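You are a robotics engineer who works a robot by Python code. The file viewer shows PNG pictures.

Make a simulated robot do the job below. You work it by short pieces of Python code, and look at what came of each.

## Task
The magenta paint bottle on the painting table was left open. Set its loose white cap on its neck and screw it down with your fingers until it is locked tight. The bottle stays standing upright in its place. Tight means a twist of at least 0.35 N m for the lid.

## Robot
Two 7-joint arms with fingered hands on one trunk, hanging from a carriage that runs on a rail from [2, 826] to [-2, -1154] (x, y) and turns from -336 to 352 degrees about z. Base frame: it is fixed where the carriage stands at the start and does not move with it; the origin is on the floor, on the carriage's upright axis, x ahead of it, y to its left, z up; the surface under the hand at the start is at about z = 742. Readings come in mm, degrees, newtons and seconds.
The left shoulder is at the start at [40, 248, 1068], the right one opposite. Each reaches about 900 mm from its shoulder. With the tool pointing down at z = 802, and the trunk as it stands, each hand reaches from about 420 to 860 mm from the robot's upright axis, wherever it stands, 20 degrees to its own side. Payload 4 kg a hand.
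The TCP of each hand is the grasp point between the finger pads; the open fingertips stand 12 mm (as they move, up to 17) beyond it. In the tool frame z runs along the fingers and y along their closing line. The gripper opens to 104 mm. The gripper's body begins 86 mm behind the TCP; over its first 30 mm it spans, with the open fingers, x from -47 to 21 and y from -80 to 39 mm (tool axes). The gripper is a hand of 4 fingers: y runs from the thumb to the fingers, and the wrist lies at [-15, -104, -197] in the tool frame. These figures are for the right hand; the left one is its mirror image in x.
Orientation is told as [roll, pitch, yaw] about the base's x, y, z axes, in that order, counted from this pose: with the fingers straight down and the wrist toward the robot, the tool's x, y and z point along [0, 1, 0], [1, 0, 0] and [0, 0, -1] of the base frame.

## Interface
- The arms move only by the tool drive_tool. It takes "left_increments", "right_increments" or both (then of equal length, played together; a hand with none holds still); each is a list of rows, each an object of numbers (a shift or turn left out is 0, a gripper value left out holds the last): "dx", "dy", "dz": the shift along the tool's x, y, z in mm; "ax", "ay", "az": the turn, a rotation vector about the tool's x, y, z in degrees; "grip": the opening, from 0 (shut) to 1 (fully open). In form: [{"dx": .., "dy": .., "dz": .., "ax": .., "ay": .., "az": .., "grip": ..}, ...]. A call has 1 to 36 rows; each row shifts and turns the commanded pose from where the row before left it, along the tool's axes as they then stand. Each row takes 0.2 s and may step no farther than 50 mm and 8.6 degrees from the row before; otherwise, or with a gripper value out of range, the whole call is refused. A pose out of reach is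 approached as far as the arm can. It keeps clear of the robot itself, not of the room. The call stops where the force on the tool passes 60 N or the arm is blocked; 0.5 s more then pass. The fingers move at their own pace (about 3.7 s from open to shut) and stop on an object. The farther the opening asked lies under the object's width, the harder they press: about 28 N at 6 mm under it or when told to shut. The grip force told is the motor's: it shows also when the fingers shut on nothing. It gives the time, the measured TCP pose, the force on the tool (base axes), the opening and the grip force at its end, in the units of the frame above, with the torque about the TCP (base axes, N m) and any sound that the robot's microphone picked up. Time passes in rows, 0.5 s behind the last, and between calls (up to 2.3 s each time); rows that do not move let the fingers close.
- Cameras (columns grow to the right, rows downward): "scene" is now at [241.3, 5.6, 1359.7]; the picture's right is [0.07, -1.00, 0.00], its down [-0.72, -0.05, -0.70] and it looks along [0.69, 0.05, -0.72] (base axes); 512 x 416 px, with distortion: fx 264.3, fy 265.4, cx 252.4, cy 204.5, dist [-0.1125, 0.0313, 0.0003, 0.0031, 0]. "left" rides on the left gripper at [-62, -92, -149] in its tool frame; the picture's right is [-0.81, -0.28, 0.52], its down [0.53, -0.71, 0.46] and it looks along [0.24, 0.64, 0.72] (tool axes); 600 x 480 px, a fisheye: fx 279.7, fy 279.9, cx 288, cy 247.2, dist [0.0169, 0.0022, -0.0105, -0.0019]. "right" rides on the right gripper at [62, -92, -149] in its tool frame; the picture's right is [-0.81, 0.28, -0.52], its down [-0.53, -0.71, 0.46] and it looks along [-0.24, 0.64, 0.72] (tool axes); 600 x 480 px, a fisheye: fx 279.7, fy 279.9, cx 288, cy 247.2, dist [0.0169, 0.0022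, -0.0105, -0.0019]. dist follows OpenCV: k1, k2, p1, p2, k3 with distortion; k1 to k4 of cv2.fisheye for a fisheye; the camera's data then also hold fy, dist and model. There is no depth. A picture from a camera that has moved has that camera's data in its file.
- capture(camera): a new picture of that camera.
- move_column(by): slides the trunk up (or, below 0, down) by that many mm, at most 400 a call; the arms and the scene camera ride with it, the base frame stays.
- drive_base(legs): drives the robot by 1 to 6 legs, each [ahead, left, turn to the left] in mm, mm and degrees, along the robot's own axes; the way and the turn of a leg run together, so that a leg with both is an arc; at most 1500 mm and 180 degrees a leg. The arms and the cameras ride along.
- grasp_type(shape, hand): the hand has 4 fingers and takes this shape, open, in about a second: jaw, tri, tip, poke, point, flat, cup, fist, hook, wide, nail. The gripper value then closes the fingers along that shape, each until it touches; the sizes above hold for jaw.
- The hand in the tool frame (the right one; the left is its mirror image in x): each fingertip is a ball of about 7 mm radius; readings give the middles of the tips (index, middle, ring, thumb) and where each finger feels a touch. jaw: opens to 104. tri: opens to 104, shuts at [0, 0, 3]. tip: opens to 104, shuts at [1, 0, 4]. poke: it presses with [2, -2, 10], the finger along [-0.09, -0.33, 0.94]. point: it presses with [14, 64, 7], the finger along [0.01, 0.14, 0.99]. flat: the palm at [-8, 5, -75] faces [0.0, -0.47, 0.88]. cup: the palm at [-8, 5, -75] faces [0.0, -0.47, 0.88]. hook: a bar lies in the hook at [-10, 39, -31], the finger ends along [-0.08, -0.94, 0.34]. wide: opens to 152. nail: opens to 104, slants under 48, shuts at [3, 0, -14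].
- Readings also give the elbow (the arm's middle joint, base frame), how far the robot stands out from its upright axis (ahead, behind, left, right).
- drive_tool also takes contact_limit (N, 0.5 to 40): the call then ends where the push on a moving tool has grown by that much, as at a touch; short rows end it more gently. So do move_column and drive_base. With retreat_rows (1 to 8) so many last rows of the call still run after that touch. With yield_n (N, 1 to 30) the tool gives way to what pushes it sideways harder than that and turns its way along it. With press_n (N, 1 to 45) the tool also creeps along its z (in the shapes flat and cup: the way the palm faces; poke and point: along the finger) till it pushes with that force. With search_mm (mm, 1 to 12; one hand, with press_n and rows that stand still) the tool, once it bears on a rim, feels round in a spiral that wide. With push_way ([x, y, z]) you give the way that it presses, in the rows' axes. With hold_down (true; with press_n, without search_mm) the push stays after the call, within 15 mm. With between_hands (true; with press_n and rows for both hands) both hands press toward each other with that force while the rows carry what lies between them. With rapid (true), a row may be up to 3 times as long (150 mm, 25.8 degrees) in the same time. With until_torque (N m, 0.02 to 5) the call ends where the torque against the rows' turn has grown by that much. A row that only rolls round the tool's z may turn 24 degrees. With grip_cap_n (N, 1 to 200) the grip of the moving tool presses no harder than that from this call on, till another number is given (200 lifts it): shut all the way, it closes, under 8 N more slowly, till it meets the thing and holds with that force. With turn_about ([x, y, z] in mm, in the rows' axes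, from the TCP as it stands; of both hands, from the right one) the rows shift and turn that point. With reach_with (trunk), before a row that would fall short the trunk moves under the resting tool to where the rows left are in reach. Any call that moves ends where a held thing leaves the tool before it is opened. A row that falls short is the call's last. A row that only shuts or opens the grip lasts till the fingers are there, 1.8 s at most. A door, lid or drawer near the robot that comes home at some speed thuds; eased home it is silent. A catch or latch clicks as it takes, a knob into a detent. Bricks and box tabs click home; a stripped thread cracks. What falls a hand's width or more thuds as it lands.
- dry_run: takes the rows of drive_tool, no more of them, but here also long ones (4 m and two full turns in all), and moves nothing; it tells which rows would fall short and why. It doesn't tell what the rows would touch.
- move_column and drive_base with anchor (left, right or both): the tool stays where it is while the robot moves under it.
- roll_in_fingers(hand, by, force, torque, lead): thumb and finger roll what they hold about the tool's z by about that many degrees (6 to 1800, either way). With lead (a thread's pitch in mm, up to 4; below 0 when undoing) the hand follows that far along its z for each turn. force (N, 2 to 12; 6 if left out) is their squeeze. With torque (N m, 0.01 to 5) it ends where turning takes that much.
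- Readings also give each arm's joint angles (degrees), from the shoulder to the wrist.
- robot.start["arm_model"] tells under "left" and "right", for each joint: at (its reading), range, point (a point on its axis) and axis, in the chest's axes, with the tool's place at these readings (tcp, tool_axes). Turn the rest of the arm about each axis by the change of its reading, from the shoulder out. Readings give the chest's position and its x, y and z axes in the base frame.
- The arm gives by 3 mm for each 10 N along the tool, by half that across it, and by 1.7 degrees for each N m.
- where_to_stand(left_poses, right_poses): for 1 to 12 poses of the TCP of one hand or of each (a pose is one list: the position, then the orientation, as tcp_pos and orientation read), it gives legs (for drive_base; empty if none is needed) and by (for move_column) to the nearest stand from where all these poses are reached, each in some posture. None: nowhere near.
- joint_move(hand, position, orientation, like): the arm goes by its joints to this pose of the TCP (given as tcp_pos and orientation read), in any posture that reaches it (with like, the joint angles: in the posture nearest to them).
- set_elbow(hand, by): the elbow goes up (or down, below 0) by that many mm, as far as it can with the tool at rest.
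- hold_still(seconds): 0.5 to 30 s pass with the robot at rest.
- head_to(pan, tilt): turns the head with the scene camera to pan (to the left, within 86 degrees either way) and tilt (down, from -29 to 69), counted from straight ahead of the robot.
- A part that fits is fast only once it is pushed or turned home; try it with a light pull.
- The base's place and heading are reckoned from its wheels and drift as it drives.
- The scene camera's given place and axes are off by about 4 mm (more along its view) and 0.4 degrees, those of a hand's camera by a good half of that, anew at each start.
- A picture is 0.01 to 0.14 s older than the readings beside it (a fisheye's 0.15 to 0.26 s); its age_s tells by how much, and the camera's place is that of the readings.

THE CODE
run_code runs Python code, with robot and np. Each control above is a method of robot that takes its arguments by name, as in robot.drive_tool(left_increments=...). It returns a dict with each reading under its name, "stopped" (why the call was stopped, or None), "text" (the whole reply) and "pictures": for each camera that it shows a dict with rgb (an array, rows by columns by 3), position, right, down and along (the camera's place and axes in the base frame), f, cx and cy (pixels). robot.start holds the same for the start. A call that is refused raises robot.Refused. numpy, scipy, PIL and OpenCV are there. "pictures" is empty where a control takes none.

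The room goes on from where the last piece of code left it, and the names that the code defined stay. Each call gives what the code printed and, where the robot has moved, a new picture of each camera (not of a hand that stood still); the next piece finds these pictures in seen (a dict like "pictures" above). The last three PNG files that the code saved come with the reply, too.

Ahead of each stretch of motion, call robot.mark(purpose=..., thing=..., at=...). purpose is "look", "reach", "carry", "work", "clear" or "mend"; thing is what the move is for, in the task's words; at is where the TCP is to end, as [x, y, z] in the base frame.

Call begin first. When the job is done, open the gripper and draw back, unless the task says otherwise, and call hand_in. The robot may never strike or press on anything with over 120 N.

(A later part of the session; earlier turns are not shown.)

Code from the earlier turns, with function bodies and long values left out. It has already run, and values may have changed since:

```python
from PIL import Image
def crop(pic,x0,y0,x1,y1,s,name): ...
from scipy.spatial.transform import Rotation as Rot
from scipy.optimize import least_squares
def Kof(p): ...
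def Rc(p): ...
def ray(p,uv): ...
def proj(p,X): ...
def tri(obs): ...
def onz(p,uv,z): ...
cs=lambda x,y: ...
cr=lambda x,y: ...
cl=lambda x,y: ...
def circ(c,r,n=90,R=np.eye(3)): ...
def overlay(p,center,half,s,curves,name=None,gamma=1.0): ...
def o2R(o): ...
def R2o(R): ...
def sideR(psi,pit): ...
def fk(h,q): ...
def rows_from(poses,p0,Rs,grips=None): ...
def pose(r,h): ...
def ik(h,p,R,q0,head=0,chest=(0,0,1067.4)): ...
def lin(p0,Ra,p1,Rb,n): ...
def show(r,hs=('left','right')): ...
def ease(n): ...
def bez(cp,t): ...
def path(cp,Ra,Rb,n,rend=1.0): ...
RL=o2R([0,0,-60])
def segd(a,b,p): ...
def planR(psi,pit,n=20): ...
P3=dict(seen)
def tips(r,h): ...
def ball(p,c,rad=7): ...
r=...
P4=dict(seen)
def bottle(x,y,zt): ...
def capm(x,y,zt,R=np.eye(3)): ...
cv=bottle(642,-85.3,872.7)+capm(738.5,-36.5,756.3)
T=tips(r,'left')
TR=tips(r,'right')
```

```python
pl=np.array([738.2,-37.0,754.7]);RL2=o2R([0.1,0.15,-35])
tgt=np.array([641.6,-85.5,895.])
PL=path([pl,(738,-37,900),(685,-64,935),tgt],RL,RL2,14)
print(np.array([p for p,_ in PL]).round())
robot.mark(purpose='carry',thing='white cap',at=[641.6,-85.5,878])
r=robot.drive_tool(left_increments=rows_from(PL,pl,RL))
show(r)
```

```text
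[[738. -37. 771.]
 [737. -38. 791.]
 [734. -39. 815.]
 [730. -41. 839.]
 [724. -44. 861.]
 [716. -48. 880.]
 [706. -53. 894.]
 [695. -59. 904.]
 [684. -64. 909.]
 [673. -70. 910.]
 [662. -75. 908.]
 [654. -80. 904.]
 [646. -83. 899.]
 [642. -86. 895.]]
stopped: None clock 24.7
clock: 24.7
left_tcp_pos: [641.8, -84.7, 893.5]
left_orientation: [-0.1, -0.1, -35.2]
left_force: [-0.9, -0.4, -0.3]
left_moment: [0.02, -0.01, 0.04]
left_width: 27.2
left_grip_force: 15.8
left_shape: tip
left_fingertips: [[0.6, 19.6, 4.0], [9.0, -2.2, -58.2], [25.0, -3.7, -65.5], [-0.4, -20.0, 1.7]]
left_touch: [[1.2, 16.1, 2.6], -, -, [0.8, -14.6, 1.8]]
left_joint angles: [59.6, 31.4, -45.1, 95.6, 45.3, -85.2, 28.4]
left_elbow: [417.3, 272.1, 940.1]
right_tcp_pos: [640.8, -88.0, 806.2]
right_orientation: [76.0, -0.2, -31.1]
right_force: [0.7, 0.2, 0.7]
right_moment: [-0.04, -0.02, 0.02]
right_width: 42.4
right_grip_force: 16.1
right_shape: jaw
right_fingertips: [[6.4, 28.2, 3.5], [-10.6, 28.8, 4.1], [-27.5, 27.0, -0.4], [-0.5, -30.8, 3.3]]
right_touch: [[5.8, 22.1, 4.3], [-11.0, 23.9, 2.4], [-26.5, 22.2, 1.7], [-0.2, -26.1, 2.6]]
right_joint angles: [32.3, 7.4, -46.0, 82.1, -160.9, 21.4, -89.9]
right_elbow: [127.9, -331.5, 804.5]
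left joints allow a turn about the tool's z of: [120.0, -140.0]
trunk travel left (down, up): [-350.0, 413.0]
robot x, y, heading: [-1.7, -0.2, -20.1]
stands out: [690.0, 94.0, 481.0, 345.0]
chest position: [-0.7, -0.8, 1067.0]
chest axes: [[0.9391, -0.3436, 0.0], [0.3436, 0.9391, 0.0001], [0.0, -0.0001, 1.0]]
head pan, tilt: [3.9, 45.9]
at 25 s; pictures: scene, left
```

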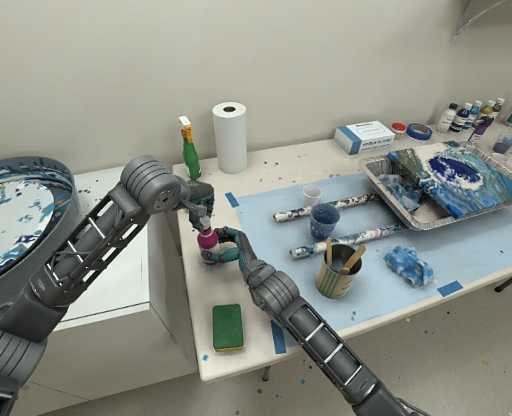

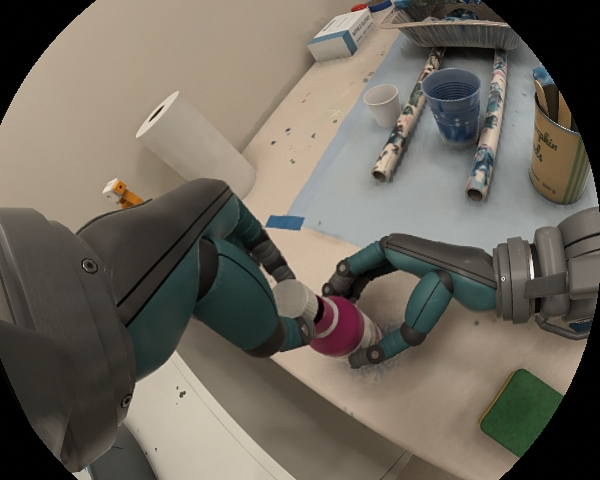

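```python
def cap_avg(cam,n=3):
    ps=[robot.capture(camera=cam)['pictures'][cam] for _ in range(n)]
    p=dict(ps[0]);p['rgb']=np.mean([np.asarray(x['rgb'],float) for x in ps],0);return p
P5={c:cap_avg(c) for c in ('left','right')};r5=r
cv=bottle(642,-85.3,872.7)+capm(642.2,-84.7,895.3)
overlay(P5['left'],(642,-85,875),50,10,cv,'a.png',0.8)
overlay(P5['right'],(642,-85,875),50,10,cv,'b.png',1.0);overlay(P5['right'],(642,-85,875),50,10,[],'c.png',1.3)
```

```text
crop origin 253 258 scale 10
crop origin 153 183 scale 10
crop origin 153 183 scale 10
at 25 s; pictures: a.png, b.png, c.png
```

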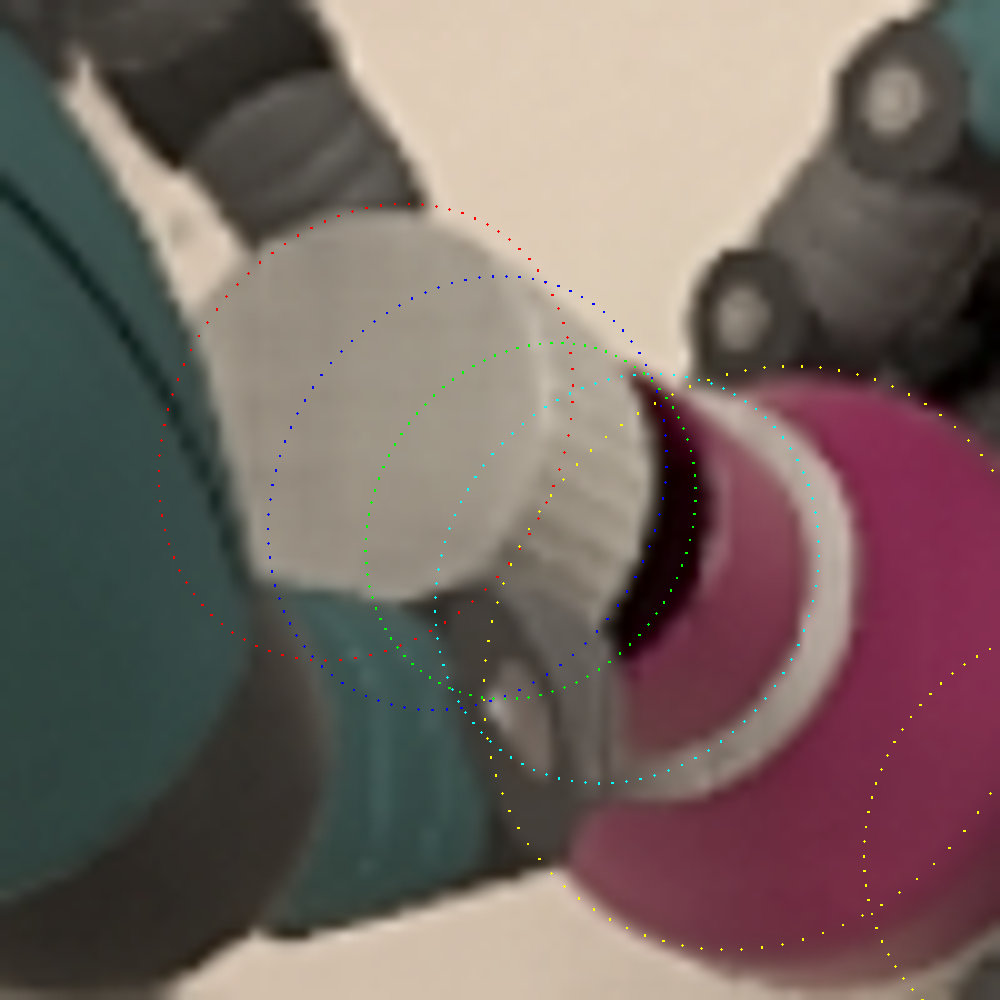

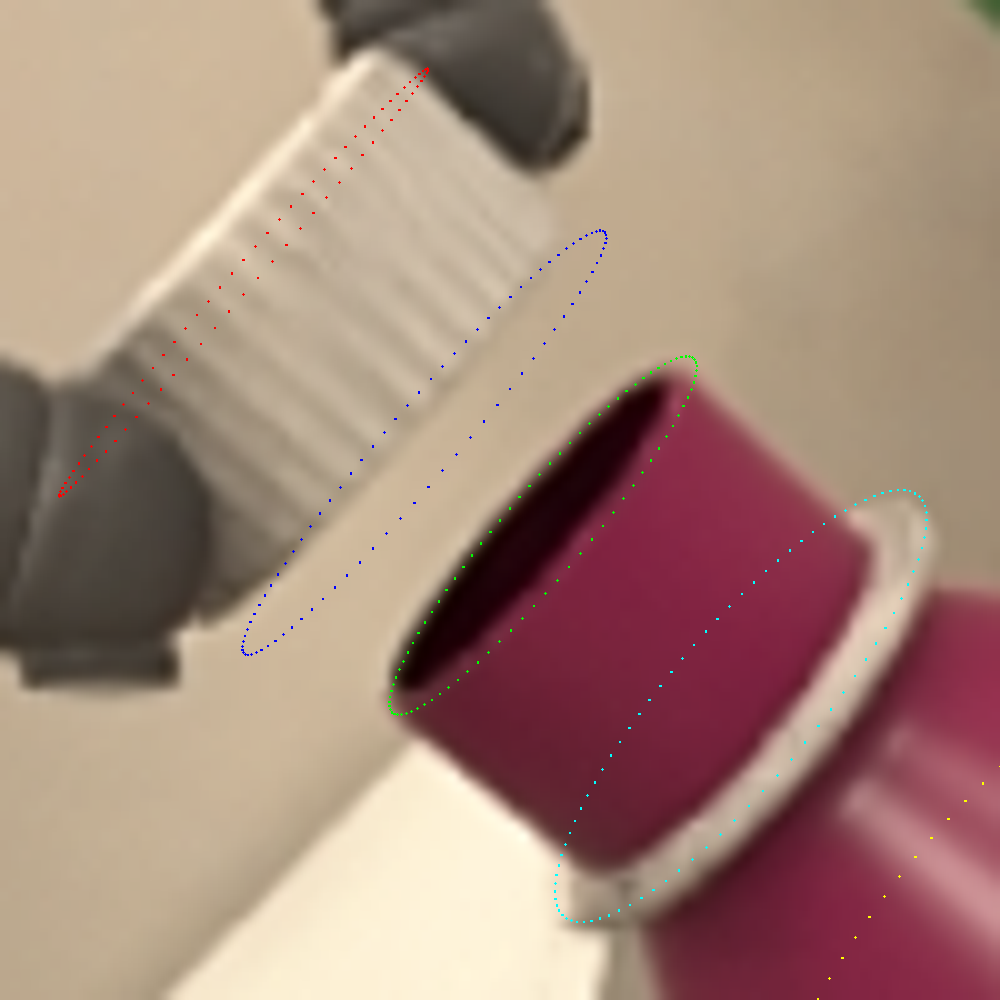

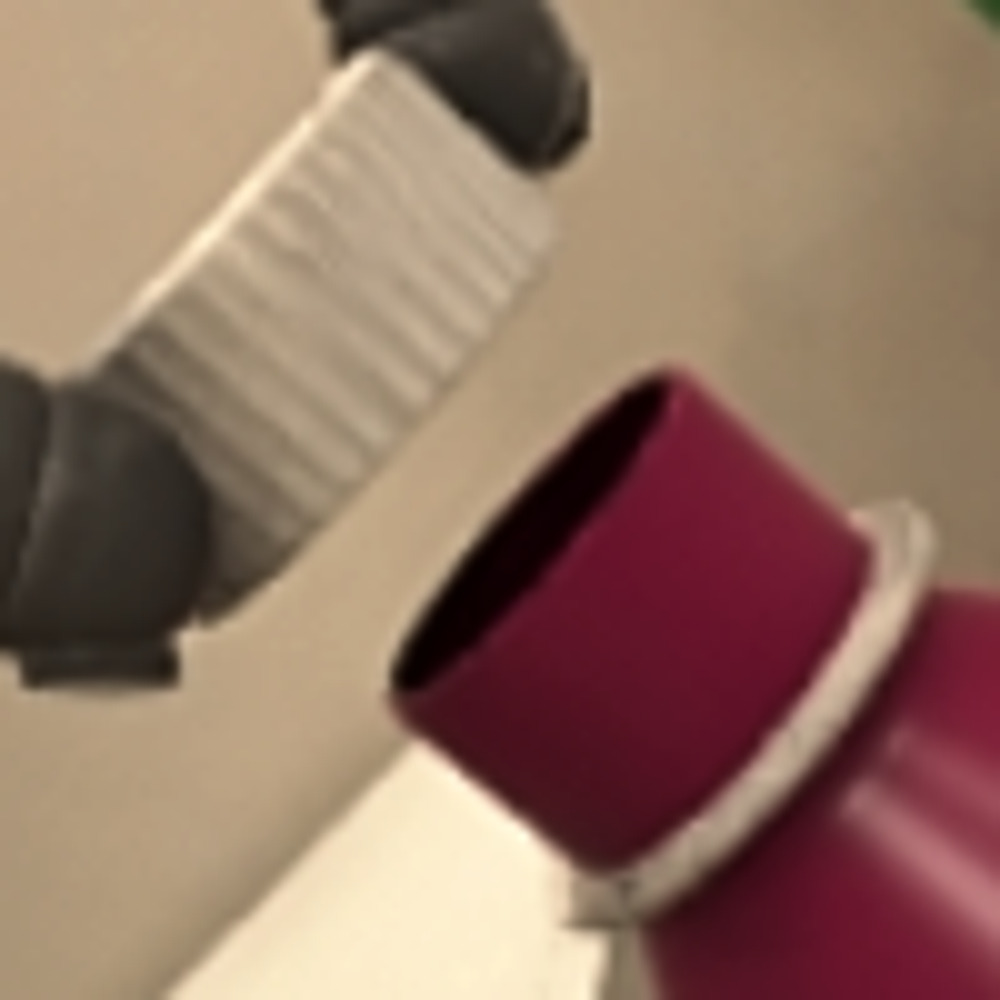

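```python
def px(o,s,pts): return np.array(pts,float)/s-.5+o
def dcurve(p,X,uv):
    q=proj(p,X);a=q[:-1];b=q[1:];out=[]
    for u in uv:
        t=np.clip(((u-a)*(b-a)).sum(1)/((b-a)**2).sum(1),0,1);out.append(np.linalg.norm(a+t[:,None]*(b-a)-u,axis=1).min())
    return np.array(out)
def dsil(p,c,ax,rad,uv):
    d=np.atleast_2d(ray(p,uv));n=np.cross(d,ax);n/=np.linalg.norm(n,axis=1)[:,None]
    return (np.abs(n@(c-p['position']))-rad)*1.6
oR=np.array([153,183]);oL=np.array([253,258]);Z=np.array([0,0,1.])
def f(v,ret=False):
    nb=v[0:3];c=v[3:6];Rk=Rot.from_rotvec([v[6],v[7],0],degrees=True).as_matrix();rc,hc,rn,rr,dr=v[8:13]
    pL=dict(P5['left']);pL['position']=P5['left']['position']+v[13:16];pR=P5['right']
    top=circ(c,rc-.5,120,Rk);bot=circ(c-hc*Rk[:,2],rc,120,Rk);ring=circ(nb-dr*Z,rr,120)
    if ret: return pL,[(top,'red'),(bot,'blue'),(ring,'cyan'),(circ(nb,rn),'lime')]
    return np.r_[dcurve(pR,circ(nb,rn-.3),px(oR,10,[(680,366),(391,700),(475,533),(560,443)])),
      dsil(pR,nb,Z,rn,px(oR,10,[(700,380),(850,515),(420,740),(565,857)])),
      .6*dcurve(pR,ring,px(oR,10,[(912,500),(935,535),(790,762),(675,882),(585,925)])),
      dcurve(pR,bot,px(oR,10,[(555,235),(490,320),(400,430),(300,545),(205,622)])),
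      dsil(pR,c,Rk[:,2],rc,px(oR,10,[(390,58),(535,175)])),
      dcurve(pR,top,px(oR,10,[(365,52),(240,190),(110,345)])),
      dcurve(pL,top,px(oL,10,[(195,305),(260,243),(340,212),(420,212),(500,262),(550,380),(532,490),(490,565)])),
      dcurve(pL,bot,px(oL,10,[(632,378),(655,450),(650,520),(630,580),(612,612)])),
      dcurve(pL,circ(nb,rn-1.1),px(oL,10,[(680,405),(707,480),(700,560),(665,625),(625,660)])),
      dcurve(pL,ring,px(oL,10,[(740,400),(820,460),(857,560),(835,660),(770,755),(680,797)])),
      v[13:16]*0.25,(rc-15.7)*1.0]
s=least_squares(f,[642,-85.3,872.7,642,-84,897,0,0,15.7,14,13.4,16.3,16,0,0,1.5])
print(s.x,np.sqrt(np.mean(s.fun**2)))
v=s.x;Rk=Rot.from_rotvec([v[6],v[7],0],degrees=True).as_matrix();print('cap bottom - neck',v[3:6]-v[9]*Rk[:,2]-v[:3])
pL,cv=f(s.x,True)
overlay(pL,(642,-85,875),50,9,cv,'a.png',0.8);overlay(P5['right'],(642,-85,875),50,9,cv,'b.png',1.2)
print(P5['left']['position'],pose(r,'left')[1].T@(P5['left']['position']-pose(r,'left')[0]))
```

```text
[640.17 -85.78 873.8  642.75 -83.5  898.41  -0.95  -0.02  16.12  14.18  13.    16.08  16.52   2.33  -0.22  -1.28] 0.30705070699924886
cap bottom - neck [ 2.58  2.05 10.44]
crop origin 254 259 scale 9
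crop origin 153 183 scale 9
[ 531.2  -82.3 1042.3] [ -62.05  -91.5  -148.85]
at 25 s; pictures: a.png, b.png
```

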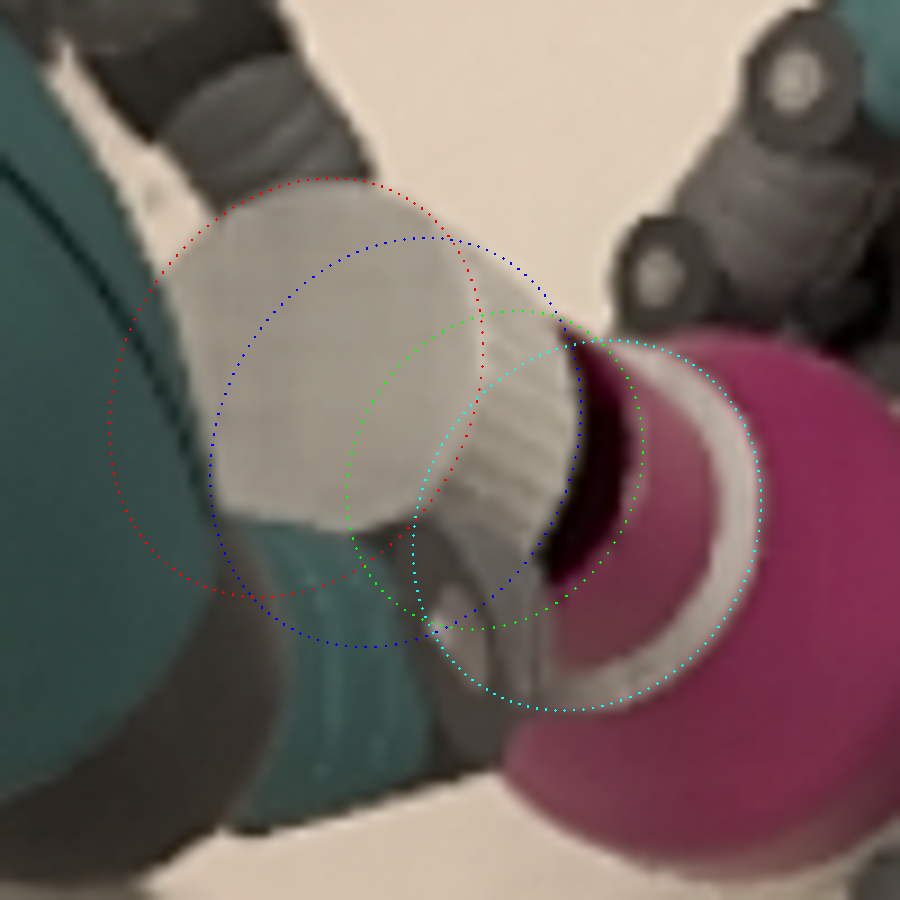

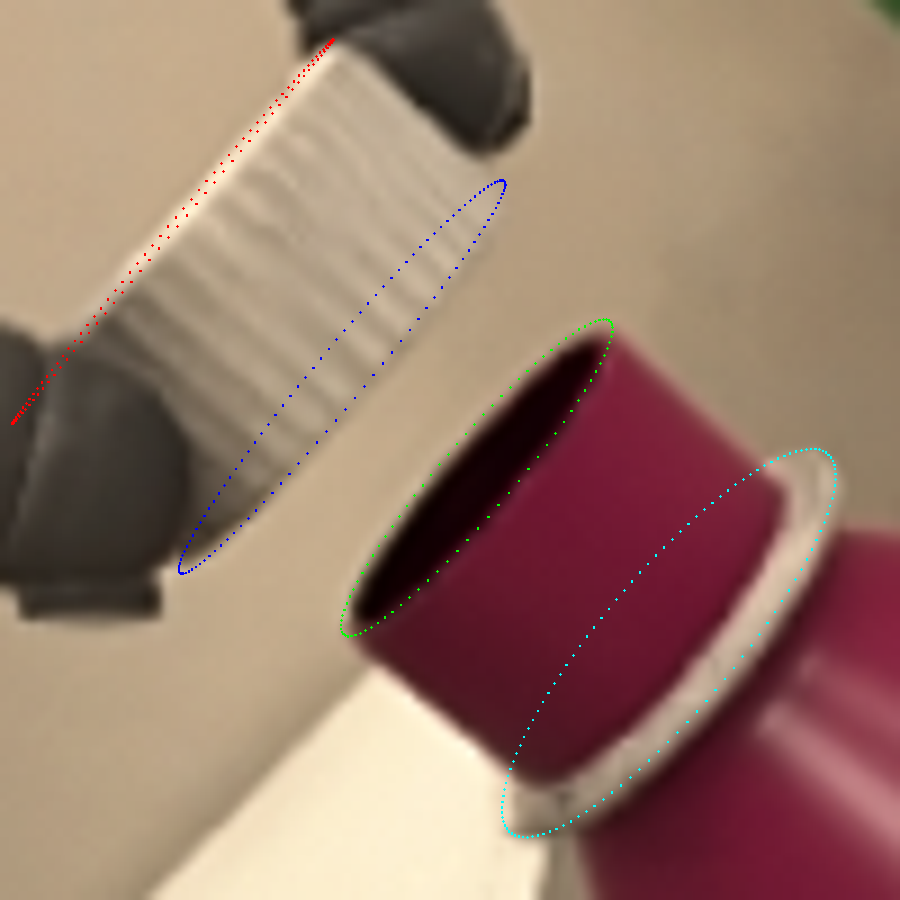

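```python
def brow(R,d,**k):
    t=R.T@np.array(d,float);return dict(dx=float(t[0]),dy=float(t[1]),dz=float(t[2]),**k)
robot.mark(purpose='carry',thing='white cap',at=[639.6,-86.6,877])
r=robot.drive_tool(left_increments=[brow(RL2,(-1.4,-1.2,-4.5)),brow(RL2,(-0.8,-0.7,-4))],contact_limit=3)
show(r)
P6={c:cap_avg(c) for c in ('left','right')}
def views(PP,nb,c,off=(2.33,-.22,-1.28)):
    nb=np.array(nb,float);c=np.array(c,float)
    cv=[(circ(c,15.6),'red'),(circ(c-14.2*Z,16.1),'blue'),(circ(nb-16.5*Z,16.1),'cyan'),(circ(nb,13),'lime')]
    pL=dict(PP['left']);pL['position']=pL['position']+off
    overlay(pL,(642,-85,875),45,10,cv,'a.png',0.8);overlay(PP['right'],(642,-85,875),50,10,cv,'b.png',1.2)
NB=np.array([640.17,-85.78,873.8])
views(P6,NB,NB+[0,0,16.1])
```

```text
stopped: None clock 25.7
clock: 25.7
left_tcp_pos: [638.9, -87.0, 885.5]
left_orientation: [-0.2, 0.0, -35.3]
left_force: [0.2, 0.6, 0.2]
left_moment: [0.06, 0.02, 0.0]
left_width: 27.2
left_grip_force: 16.1
left_shape: tip
left_fingertips: [[0.6, 19.6, 4.0], [9.0, -2.2, -58.2], [25.0, -3.7, -65.5], [-0.4, -20.0, 1.7]]
left_touch: [[1.0, 16.4, 2.9], -, -, [1.9, -14.8, 2.5]]
left_joint angles: [58.7, 31.5, -45.4, 96.1, 44.7, -84.6, 28.8]
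left_elbow: [417.3, 270.7, 935.9]
right_tcp_pos: [640.8, -88.0, 806.2]
right_orientation: [76.0, -0.2, -31.1]
right_force: [0.1, 0.0, 1.2]
right_moment: [0.01, 0.02, 0.01]
right_width: 42.4
right_grip_force: 15.8
right_shape: jaw
right_fingertips: [[6.4, 28.2, 3.5], [-10.6, 28.8, 4.1], [-27.5, 27.0, -0.4], [-0.5, -30.8, 3.3]]
right_touch: [[6.4, 23.8, 4.0], [-11.1, 24.3, 3.3], [-27.4, 21.6, 2.4], [-0.2, -25.2, 2.5]]
right_joint angles: [32.3, 7.4, -46.0, 82.1, -160.9, 21.4, -89.9]
right_elbow: [127.9, -331.5, 804.5]
left joints allow a turn about the tool's z of: [120.0, -140.0]
trunk travel left (down, up): [-350.0, 413.0]
robot x, y, heading: [-1.7, -0.2, -20.1]
stands out: [690.0, 94.0, 481.0, 345.0]
chest position: [-0.6, -0.8, 1067.0]
chest axes: [[0.9391, -0.3436, 0.0], [0.3436, 0.9391, 0.0001], [0.0, -0.0001, 1.0]]
head pan, tilt: [3.9, 45.9]
crop origin 250 262 scale 10
crop origin 153 183 scale 10
at 26 s; pictures: scene, left, a.png, b.png
```

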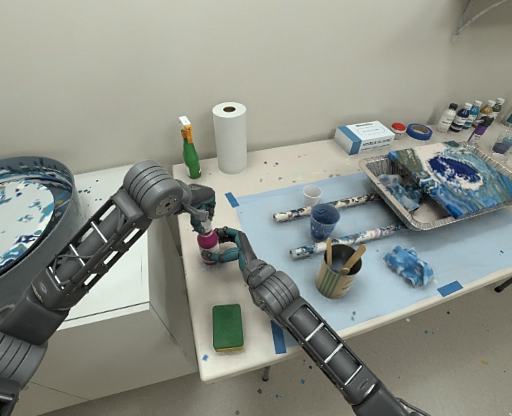

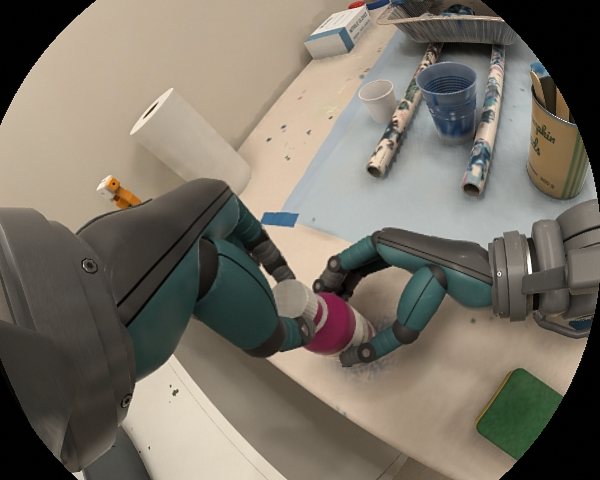

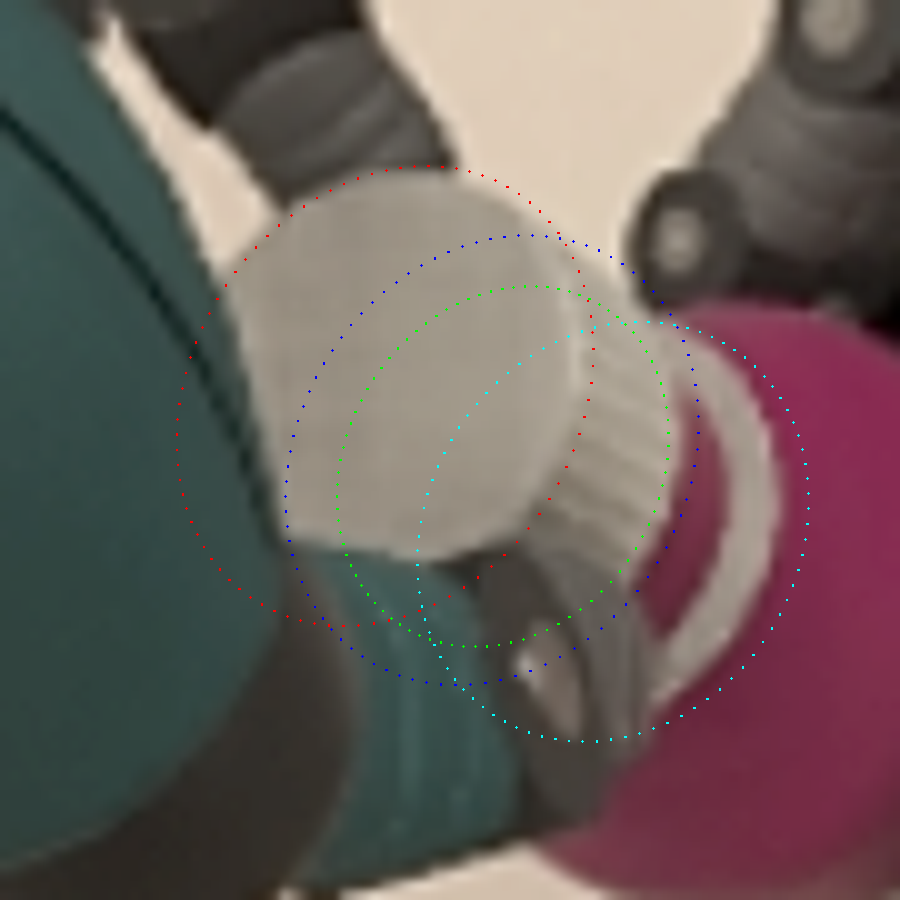

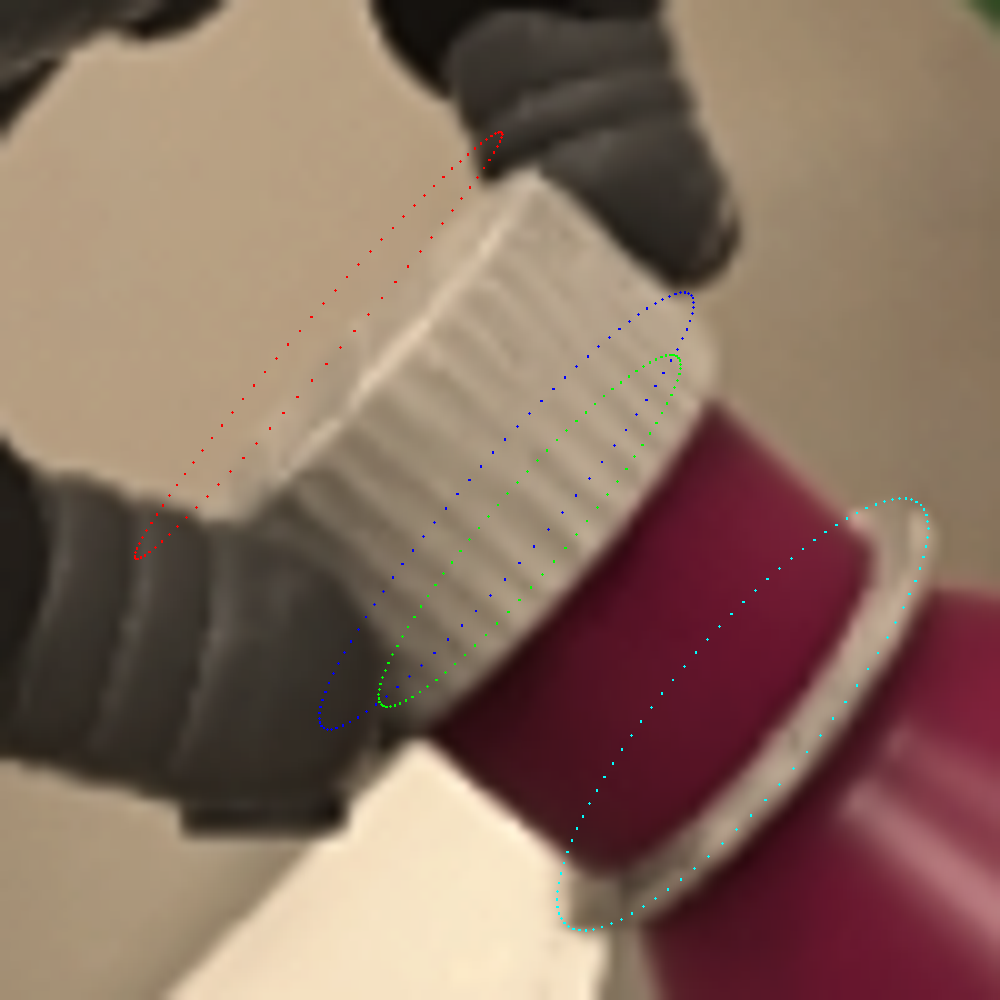

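```python
oL2=np.array([250,262])
def f2(v,ret=False):
    nb=NB;c=v[0:3];Rk=Rot.from_rotvec([v[3],v[4],0],degrees=True).as_matrix();rc,hc=v[5:7];rr=16.08;dr=16.52
    pL=dict(P6['left']);pL['position']=P6['left']['position']+v[7:10];pR=P6['right']
    top=circ(c,rc-.5,120,Rk);bot=circ(c-hc*Rk[:,2],rc,120,Rk);ring=circ(nb-dr*Z,rr,120)
    if ret: return pL,[(top,'red'),(bot,'blue'),(ring,'cyan'),(circ(nb,13),'lime')]
    return np.r_[dcurve(pR,bot,px(oR,10,[(718,365),(660,475),(600,555),(520,645),(425,735)])),
      dsil(pR,c,Rk[:,2],rc,px(oR,10,[(545,180),(680,285)])),
      dcurve(pR,top,px(oR,10,[(505,215),(420,332),(338,413),(280,476),(528,170)])),
      dcurve(pL,top,px(oL,10,[(195,305),(260,243),(340,212),(420,212),(500,262),(550,380),(532,490),(490,565)])),
      dcurve(pL,bot,px(oL,10,[(632,378),(655,450),(650,520),(630,580),(612,612)])),
      dcurve(pL,ring,px(oL2,10,[(690,335),(745,385),(780,480),(765,575),(715,655),(660,705)])),
      v[7:10]*0.1,(rc-15.8)*1.0]
s=least_squares(f2,[640,-86,887.3,0,0,15.9,14,2,0,-1])
v=s.x;print(v,np.sqrt(np.mean(s.fun**2)));Rk=Rot.from_rotvec([v[3],v[4],0],degrees=True).as_matrix();print('cap bottom - neck',v[0:3]-v[6]*Rk[:,2]-NB)
pL,cv=f2(s.x,True)
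overlay(pL,(642,-85,875),45,9,cv,'a.png',0.8);overlay(P6['right'],(642,-85,875),50,9,cv,'b.png',1.2)
```

```text
[639.52 -85.77 888.06   1.08  -1.24  16.05  14.85   1.6   -0.91  -4.39] 0.2777582881164805
cap bottom - neck [-0.33  0.29 -0.59]
crop origin 247 261 scale 9
crop origin 153 183 scale 9
at 26 s; pictures: a.png, b.png
```

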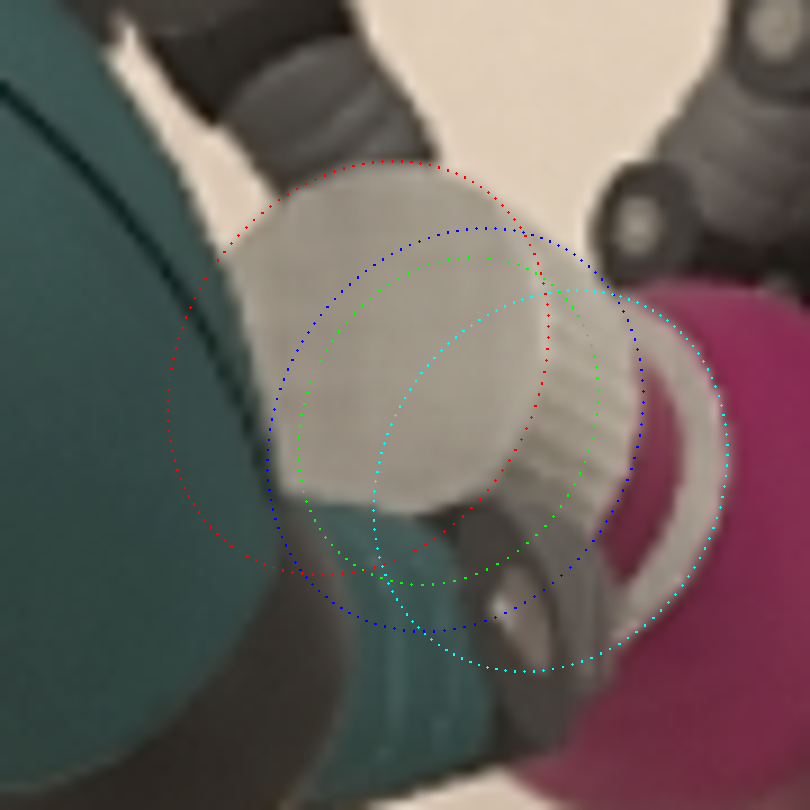

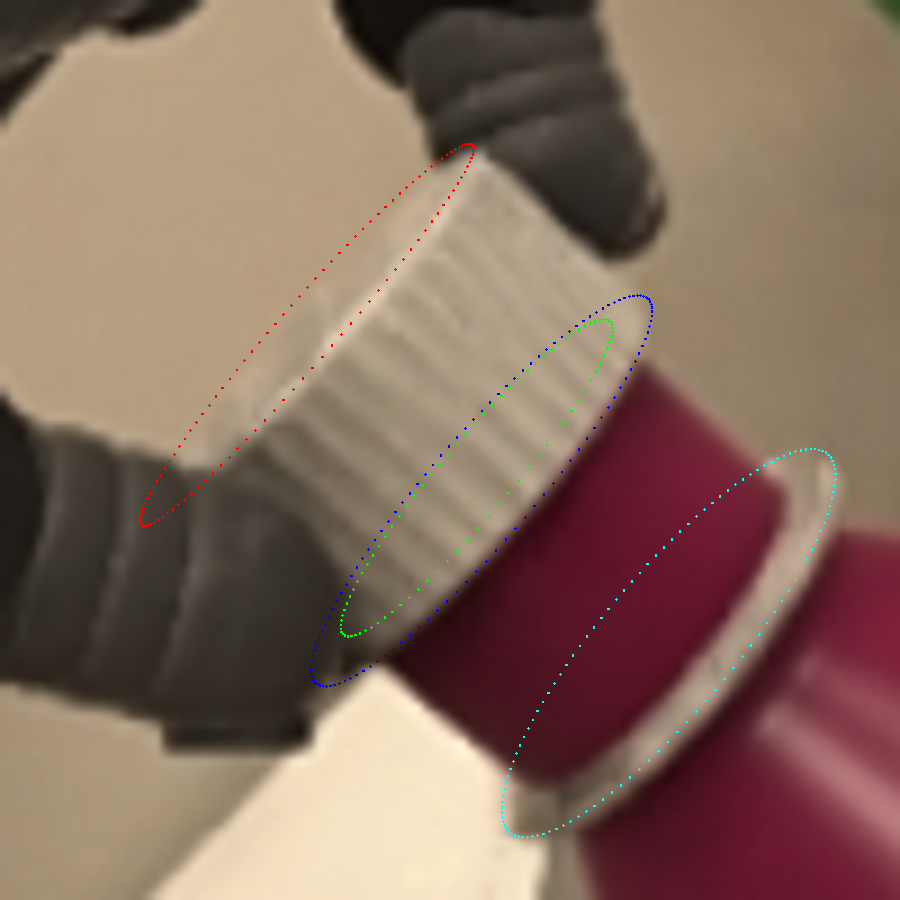

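```python
def brief(r):
    keep=('clock','left_tcp','left_ori','left_force','left_mean','left_moment','left_width','left_grip','left_fingertips','left_touch','right_tcp','right_ori','right_force','right_mean','right_moment','right_grip','right_width','left joints')
    drop=('left_','right_','trunk','robot x','stands','chest','head','right joints')
    print('stopped:',r['stopped'])
    for l in r['text'].split('\n'):
        if l.startswith(keep) or not l.startswith(drop): print(l)
robot.mark(purpose='carry',thing='white cap',at=[639.4,-87,877])
r=robot.drive_tool(left_increments=[dict(dz=1.2)]*11,contact_limit=2.5)
brief(r)
def look(name='b.png',drop=None):
    p=cap_avg('right')
    cv=[(circ(NB-16.5*Z,16.1),'cyan')]
    if drop is not None: cv+=[(circ(NB-drop*Z,16.05),'blue'),(circ(NB+(14.7-drop)*Z,15.6),'red')]
    overlay(p,(642,-85,865),55,9,cv,name,1.1);return p
p7=look(drop=885.5-r['left_tcp_pos'][2]+.6)
```

```text
stopped: stopped in row 11 (left hand): the force on the tool changed by as much as was asked; the commanded pose now lies on the row's line, as far along as the tool got
clock: 28.3
left_tcp_pos: [639.2, -87.1, 876.5]
left_orientation: [-0.2, 0.0, -35.5]
left_force: [0.8, -0.3, 1.5]
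left_moment: [-0.02, -0.09, -0.02]
left_width: 25.9
left_grip_force: 16.3
left_fingertips: [[0.6, 19.6, 4.0], [9.0, -2.2, -58.2], [25.0, -3.7, -65.5], [0.9, -20.0, 3.4]]
left_touch: [[1.9, 15.8, 2.8], -, -, [2.5, -15.9, 1.5]]
right_tcp_pos: [640.7, -87.9, 806.2]
right_orientation: [75.9, 0.0, -31.0]
right_force: [-0.9, 1.3, 0.6]
right_moment: [-0.02, 0.03, 0.02]
right_width: 42.4
right_grip_force: 15.8
left joints allow a turn about the tool's z of: [120.0, -140.0]
stopped in row 11 (left hand): the force on the tool changed by as much as was asked; the commanded pose now lies on the row's line, as far along as the tool got
crop origin 161 189 scale 9
at 28 s; pictures: scene, left, b.png
```

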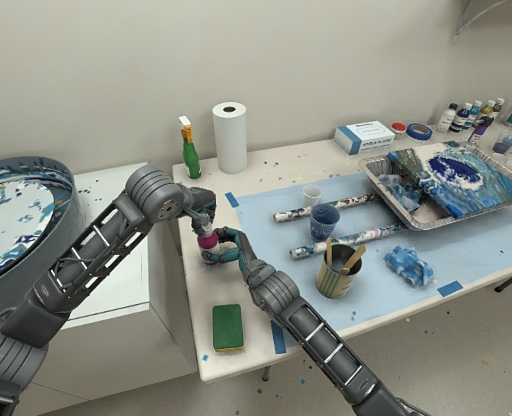

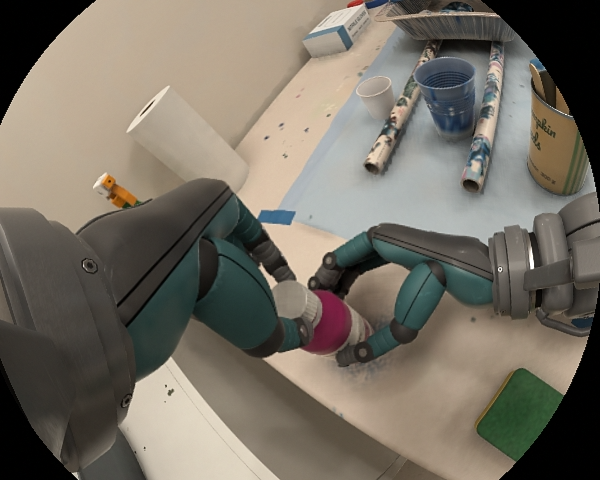

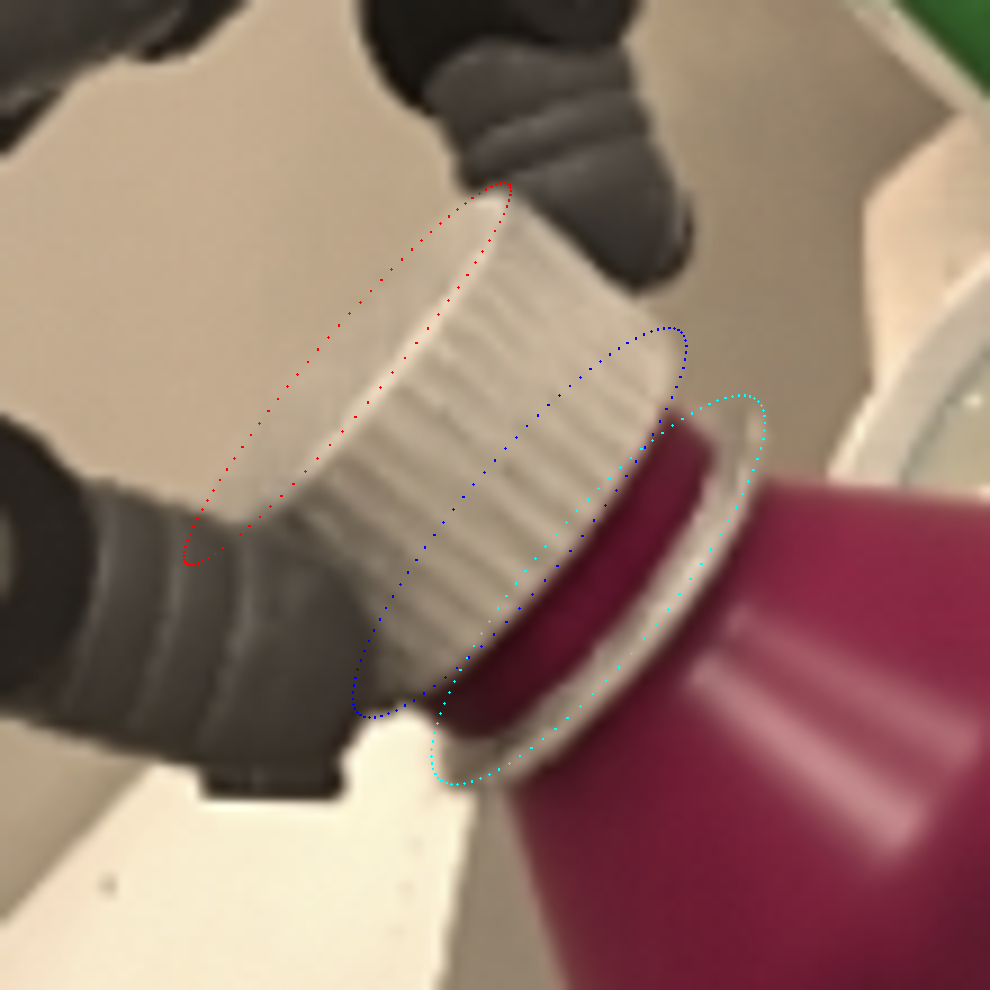

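```python
robot.mark(purpose='work',thing='white cap',at=[639.2,-87.1,873.5])
r=robot.roll_in_fingers(hand='left',by=180,force=8,torque=0.15,lead=3)
brief(r)
p8=look(drop=9.6)
```

```text
stopped: None
clock: 41.0
left_tcp_pos: [638.7, -86.5, 874.9]
left_orientation: [0.1, 0.1, -35.1]
left_force: [0.4, 0.6, 0.2]
left_moment: [-0.01, 0.0, 0.0]
left_width: 36.2
left_grip_force: 0.0
left_fingertips: [[-1.5, 24.1, 4.4], [9.4, -3.7, -50.9], [24.9, -5.3, -59.3], [3.9, -24.5, 3.4]]
right_tcp_pos: [640.8, -88.4, 806.2]
right_orientation: [75.9, -0.2, -31.1]
right_force: [-0.3, 0.1, 0.4]
right_moment: [-0.03, 0.02, 0.01]
right_width: 41.8
right_grip_force: 15.9
fingers rolled: 179.0
strokes: 6
crop origin 160 189 scale 9
at 41 s; pictures: scene, left, b.png
```

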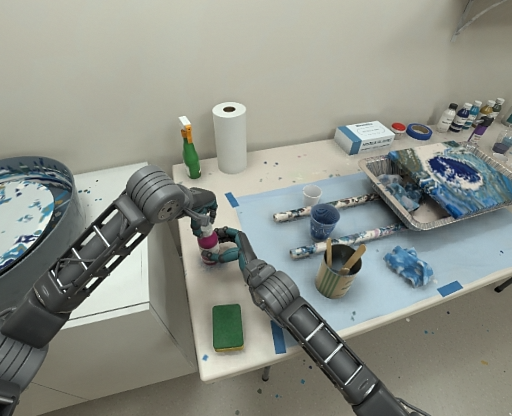

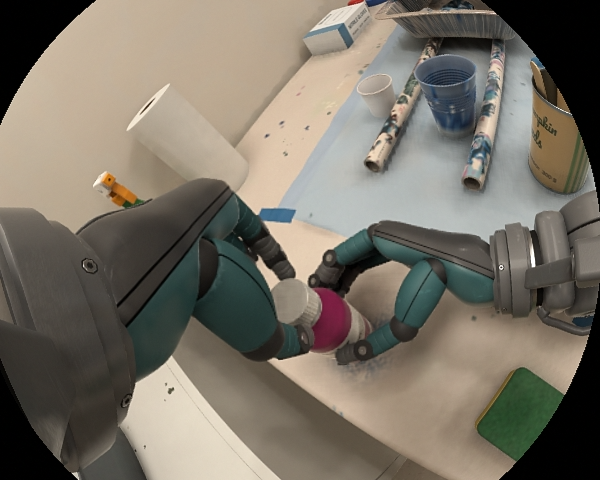

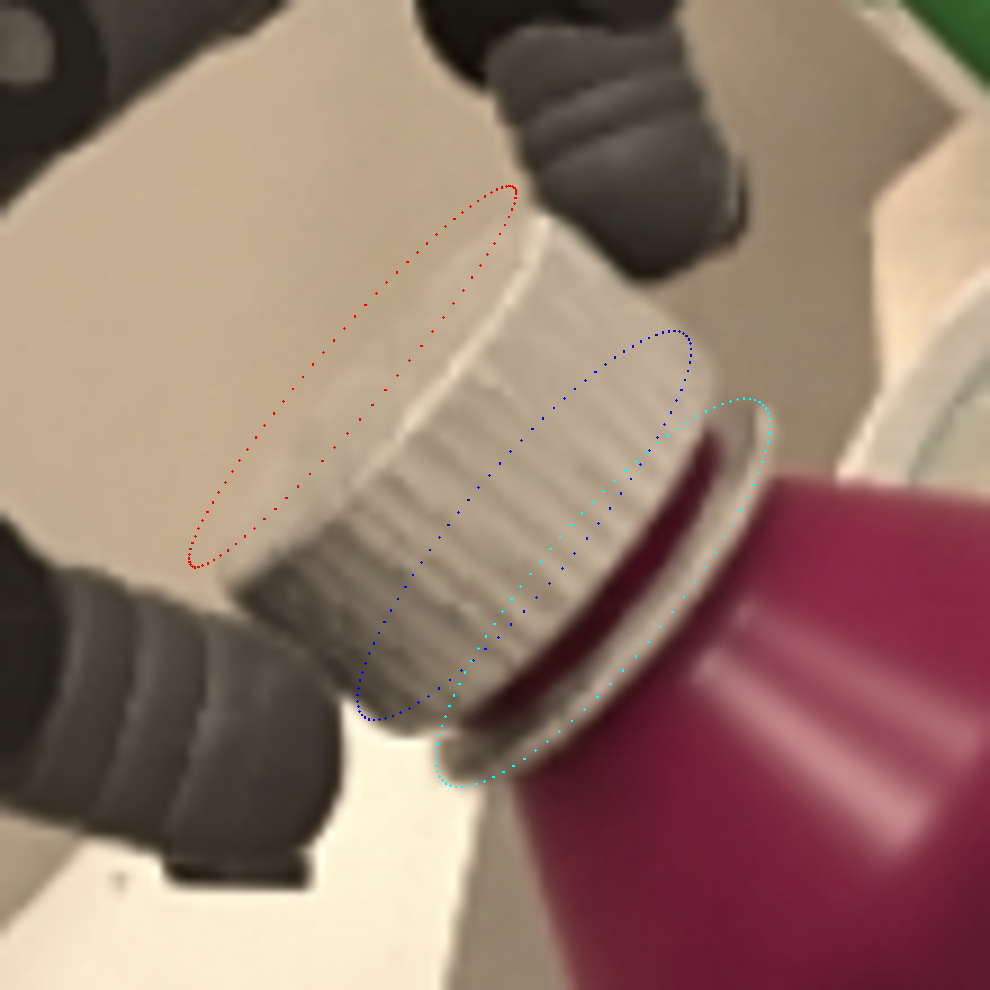

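```python
robot.mark(purpose='work',thing='white cap',at=[639,-86.7,873.5])
r=robot.roll_in_fingers(hand='left',by=300,force=8,torque=0.15,lead=3.5)
brief(r)
p9=look(drop=12)
```

```text
stopped: None
clock: 63.9
left_tcp_pos: [638.8, -85.9, 872.7]
left_orientation: [0.1, 0.1, -35.1]
left_force: [0.0, -0.4, 0.4]
left_mean force: [0.28, -0.24, -0.06]
left_moment: [-0.01, 0.01, 0.02]
left_width: 38.7
left_grip_force: 0.0
left_fingertips: [[-0.7, 25.3, 4.8], [7.1, -3.2, -50.0], [24.5, -6.3, -57.7], [-1.2, -25.3, 2.1]]
right_tcp_pos: [640.9, -88.2, 806.2]
right_orientation: [75.9, -0.2, -31.1]
right_force: [-0.7, -0.1, 0.1]
right_mean force: [-0.56, 0.08, 0.64]
right_moment: [-0.05, -0.03, 0.01]
right_width: 41.2
right_grip_force: 16.3
fingers rolled: 299.0
strokes: 10
crop origin 160 189 scale 9
at 64 s; pictures: scene, b.png
```

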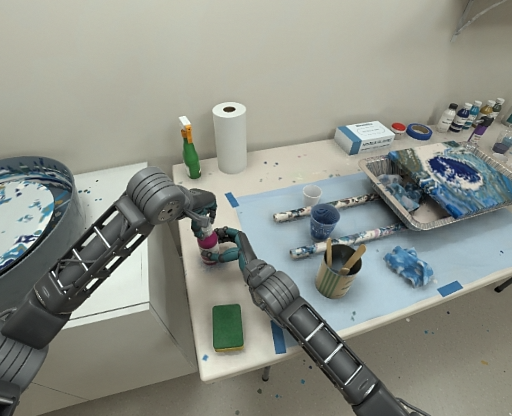

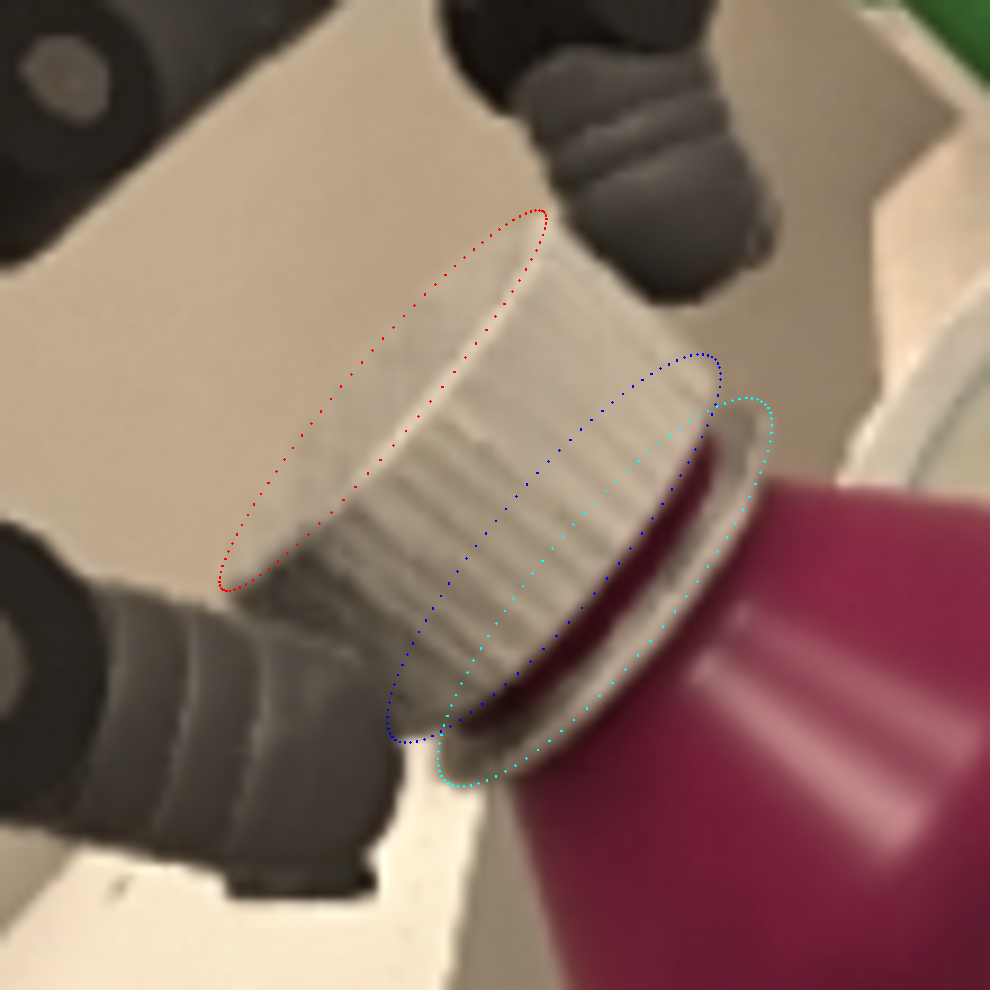

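```python
print(r['text'])
def strip(ps,box,s,name,g=1.0):
    ims=[Image.fromarray((255*(np.asarray(p['rgb'],float)/255)**g).astype(np.uint8)).crop(box).resize(((box[2]-box[0])*s,(box[3]-box[1])*s),Image.BICUBIC) for p in ps]
    W=Image.new('RGB',(sum(i.width for i in ims),ims[0].height))
    for k,i in enumerate(ims): W.paste(i,(k*i.width,0))
    W.save(name)
strip([p7,p8,p9],(220,250,320,360),5,'a.png')
strip([p8,p9],(175,200,255,285),9,'b.png',1.4)
pl9=cap_avg('left')
strip([P6['left'],pl9],(260,255,390,380),6,'c.png',0.8)
```

```text
clock: 63.9
left_tcp_pos: [638.8, -85.9, 872.7]
left_orientation: [0.1, 0.1, -35.1]
left_force: [0.0, -0.4, 0.4]
left_mean force: [0.28, -0.24, -0.06]
left_moment: [-0.01, 0.01, 0.02]
left_width: 38.7
left_grip_force: 0.0
left_shape: tip
left_fingertips: [[-0.7, 25.3, 4.8], [7.1, -3.2, -50.0], [24.5, -6.3, -57.7], [-1.2, -25.3, 2.1]]
left_joint angles: [57.4, 31.6, -45.8, 96.3, 43.7, -83.6, 29.2]
left_elbow: [414.2, 275.5, 930.3]
right_tcp_pos: [640.9, -88.2, 806.2]
right_orientation: [75.9, -0.2, -31.1]
right_force: [-0.7, -0.1, 0.1]
right_mean force: [-0.56, 0.08, 0.64]
right_moment: [-0.05, -0.03, 0.01]
right_width: 41.2
right_grip_force: 16.3
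right_shape: jaw
right_fingertips: [[6.4, 28.2, 3.5], [-11.5, 28.5, 3.1], [-27.2, 26.6, 0.6], [-0.3, -30.7, 2.3]]
right_touch: [[6.4, 22.8, 3.0], [-11.3, 23.3, 3.3], [-27.0, 22.7, 3.6], [-0.1, -26.4, 3.6]]
right_joint angles: [32.3, 7.4, -46.0, 82.1, -160.9, 21.4, -89.9]
right_elbow: [127.9, -331.5, 804.5]
trunk travel left (down, up): [-350.0, 413.0]
robot x, y, heading: [-1.7, -0.2, -20.1]
stands out: [689.0, 94.0, 482.0, 345.0]
chest position: [-0.6, -0.9, 1067.0]
chest axes: [[0.9391, -0.3436, 0.0001], [0.3436, 0.9391, 0.0], [-0.0001, 0.0, 1.0]]
head pan, tilt: [3.9, 45.9]
fingers rolled: 299.0
strokes: 10
at 64 s; pictures: a.png, b.png, c.png
```

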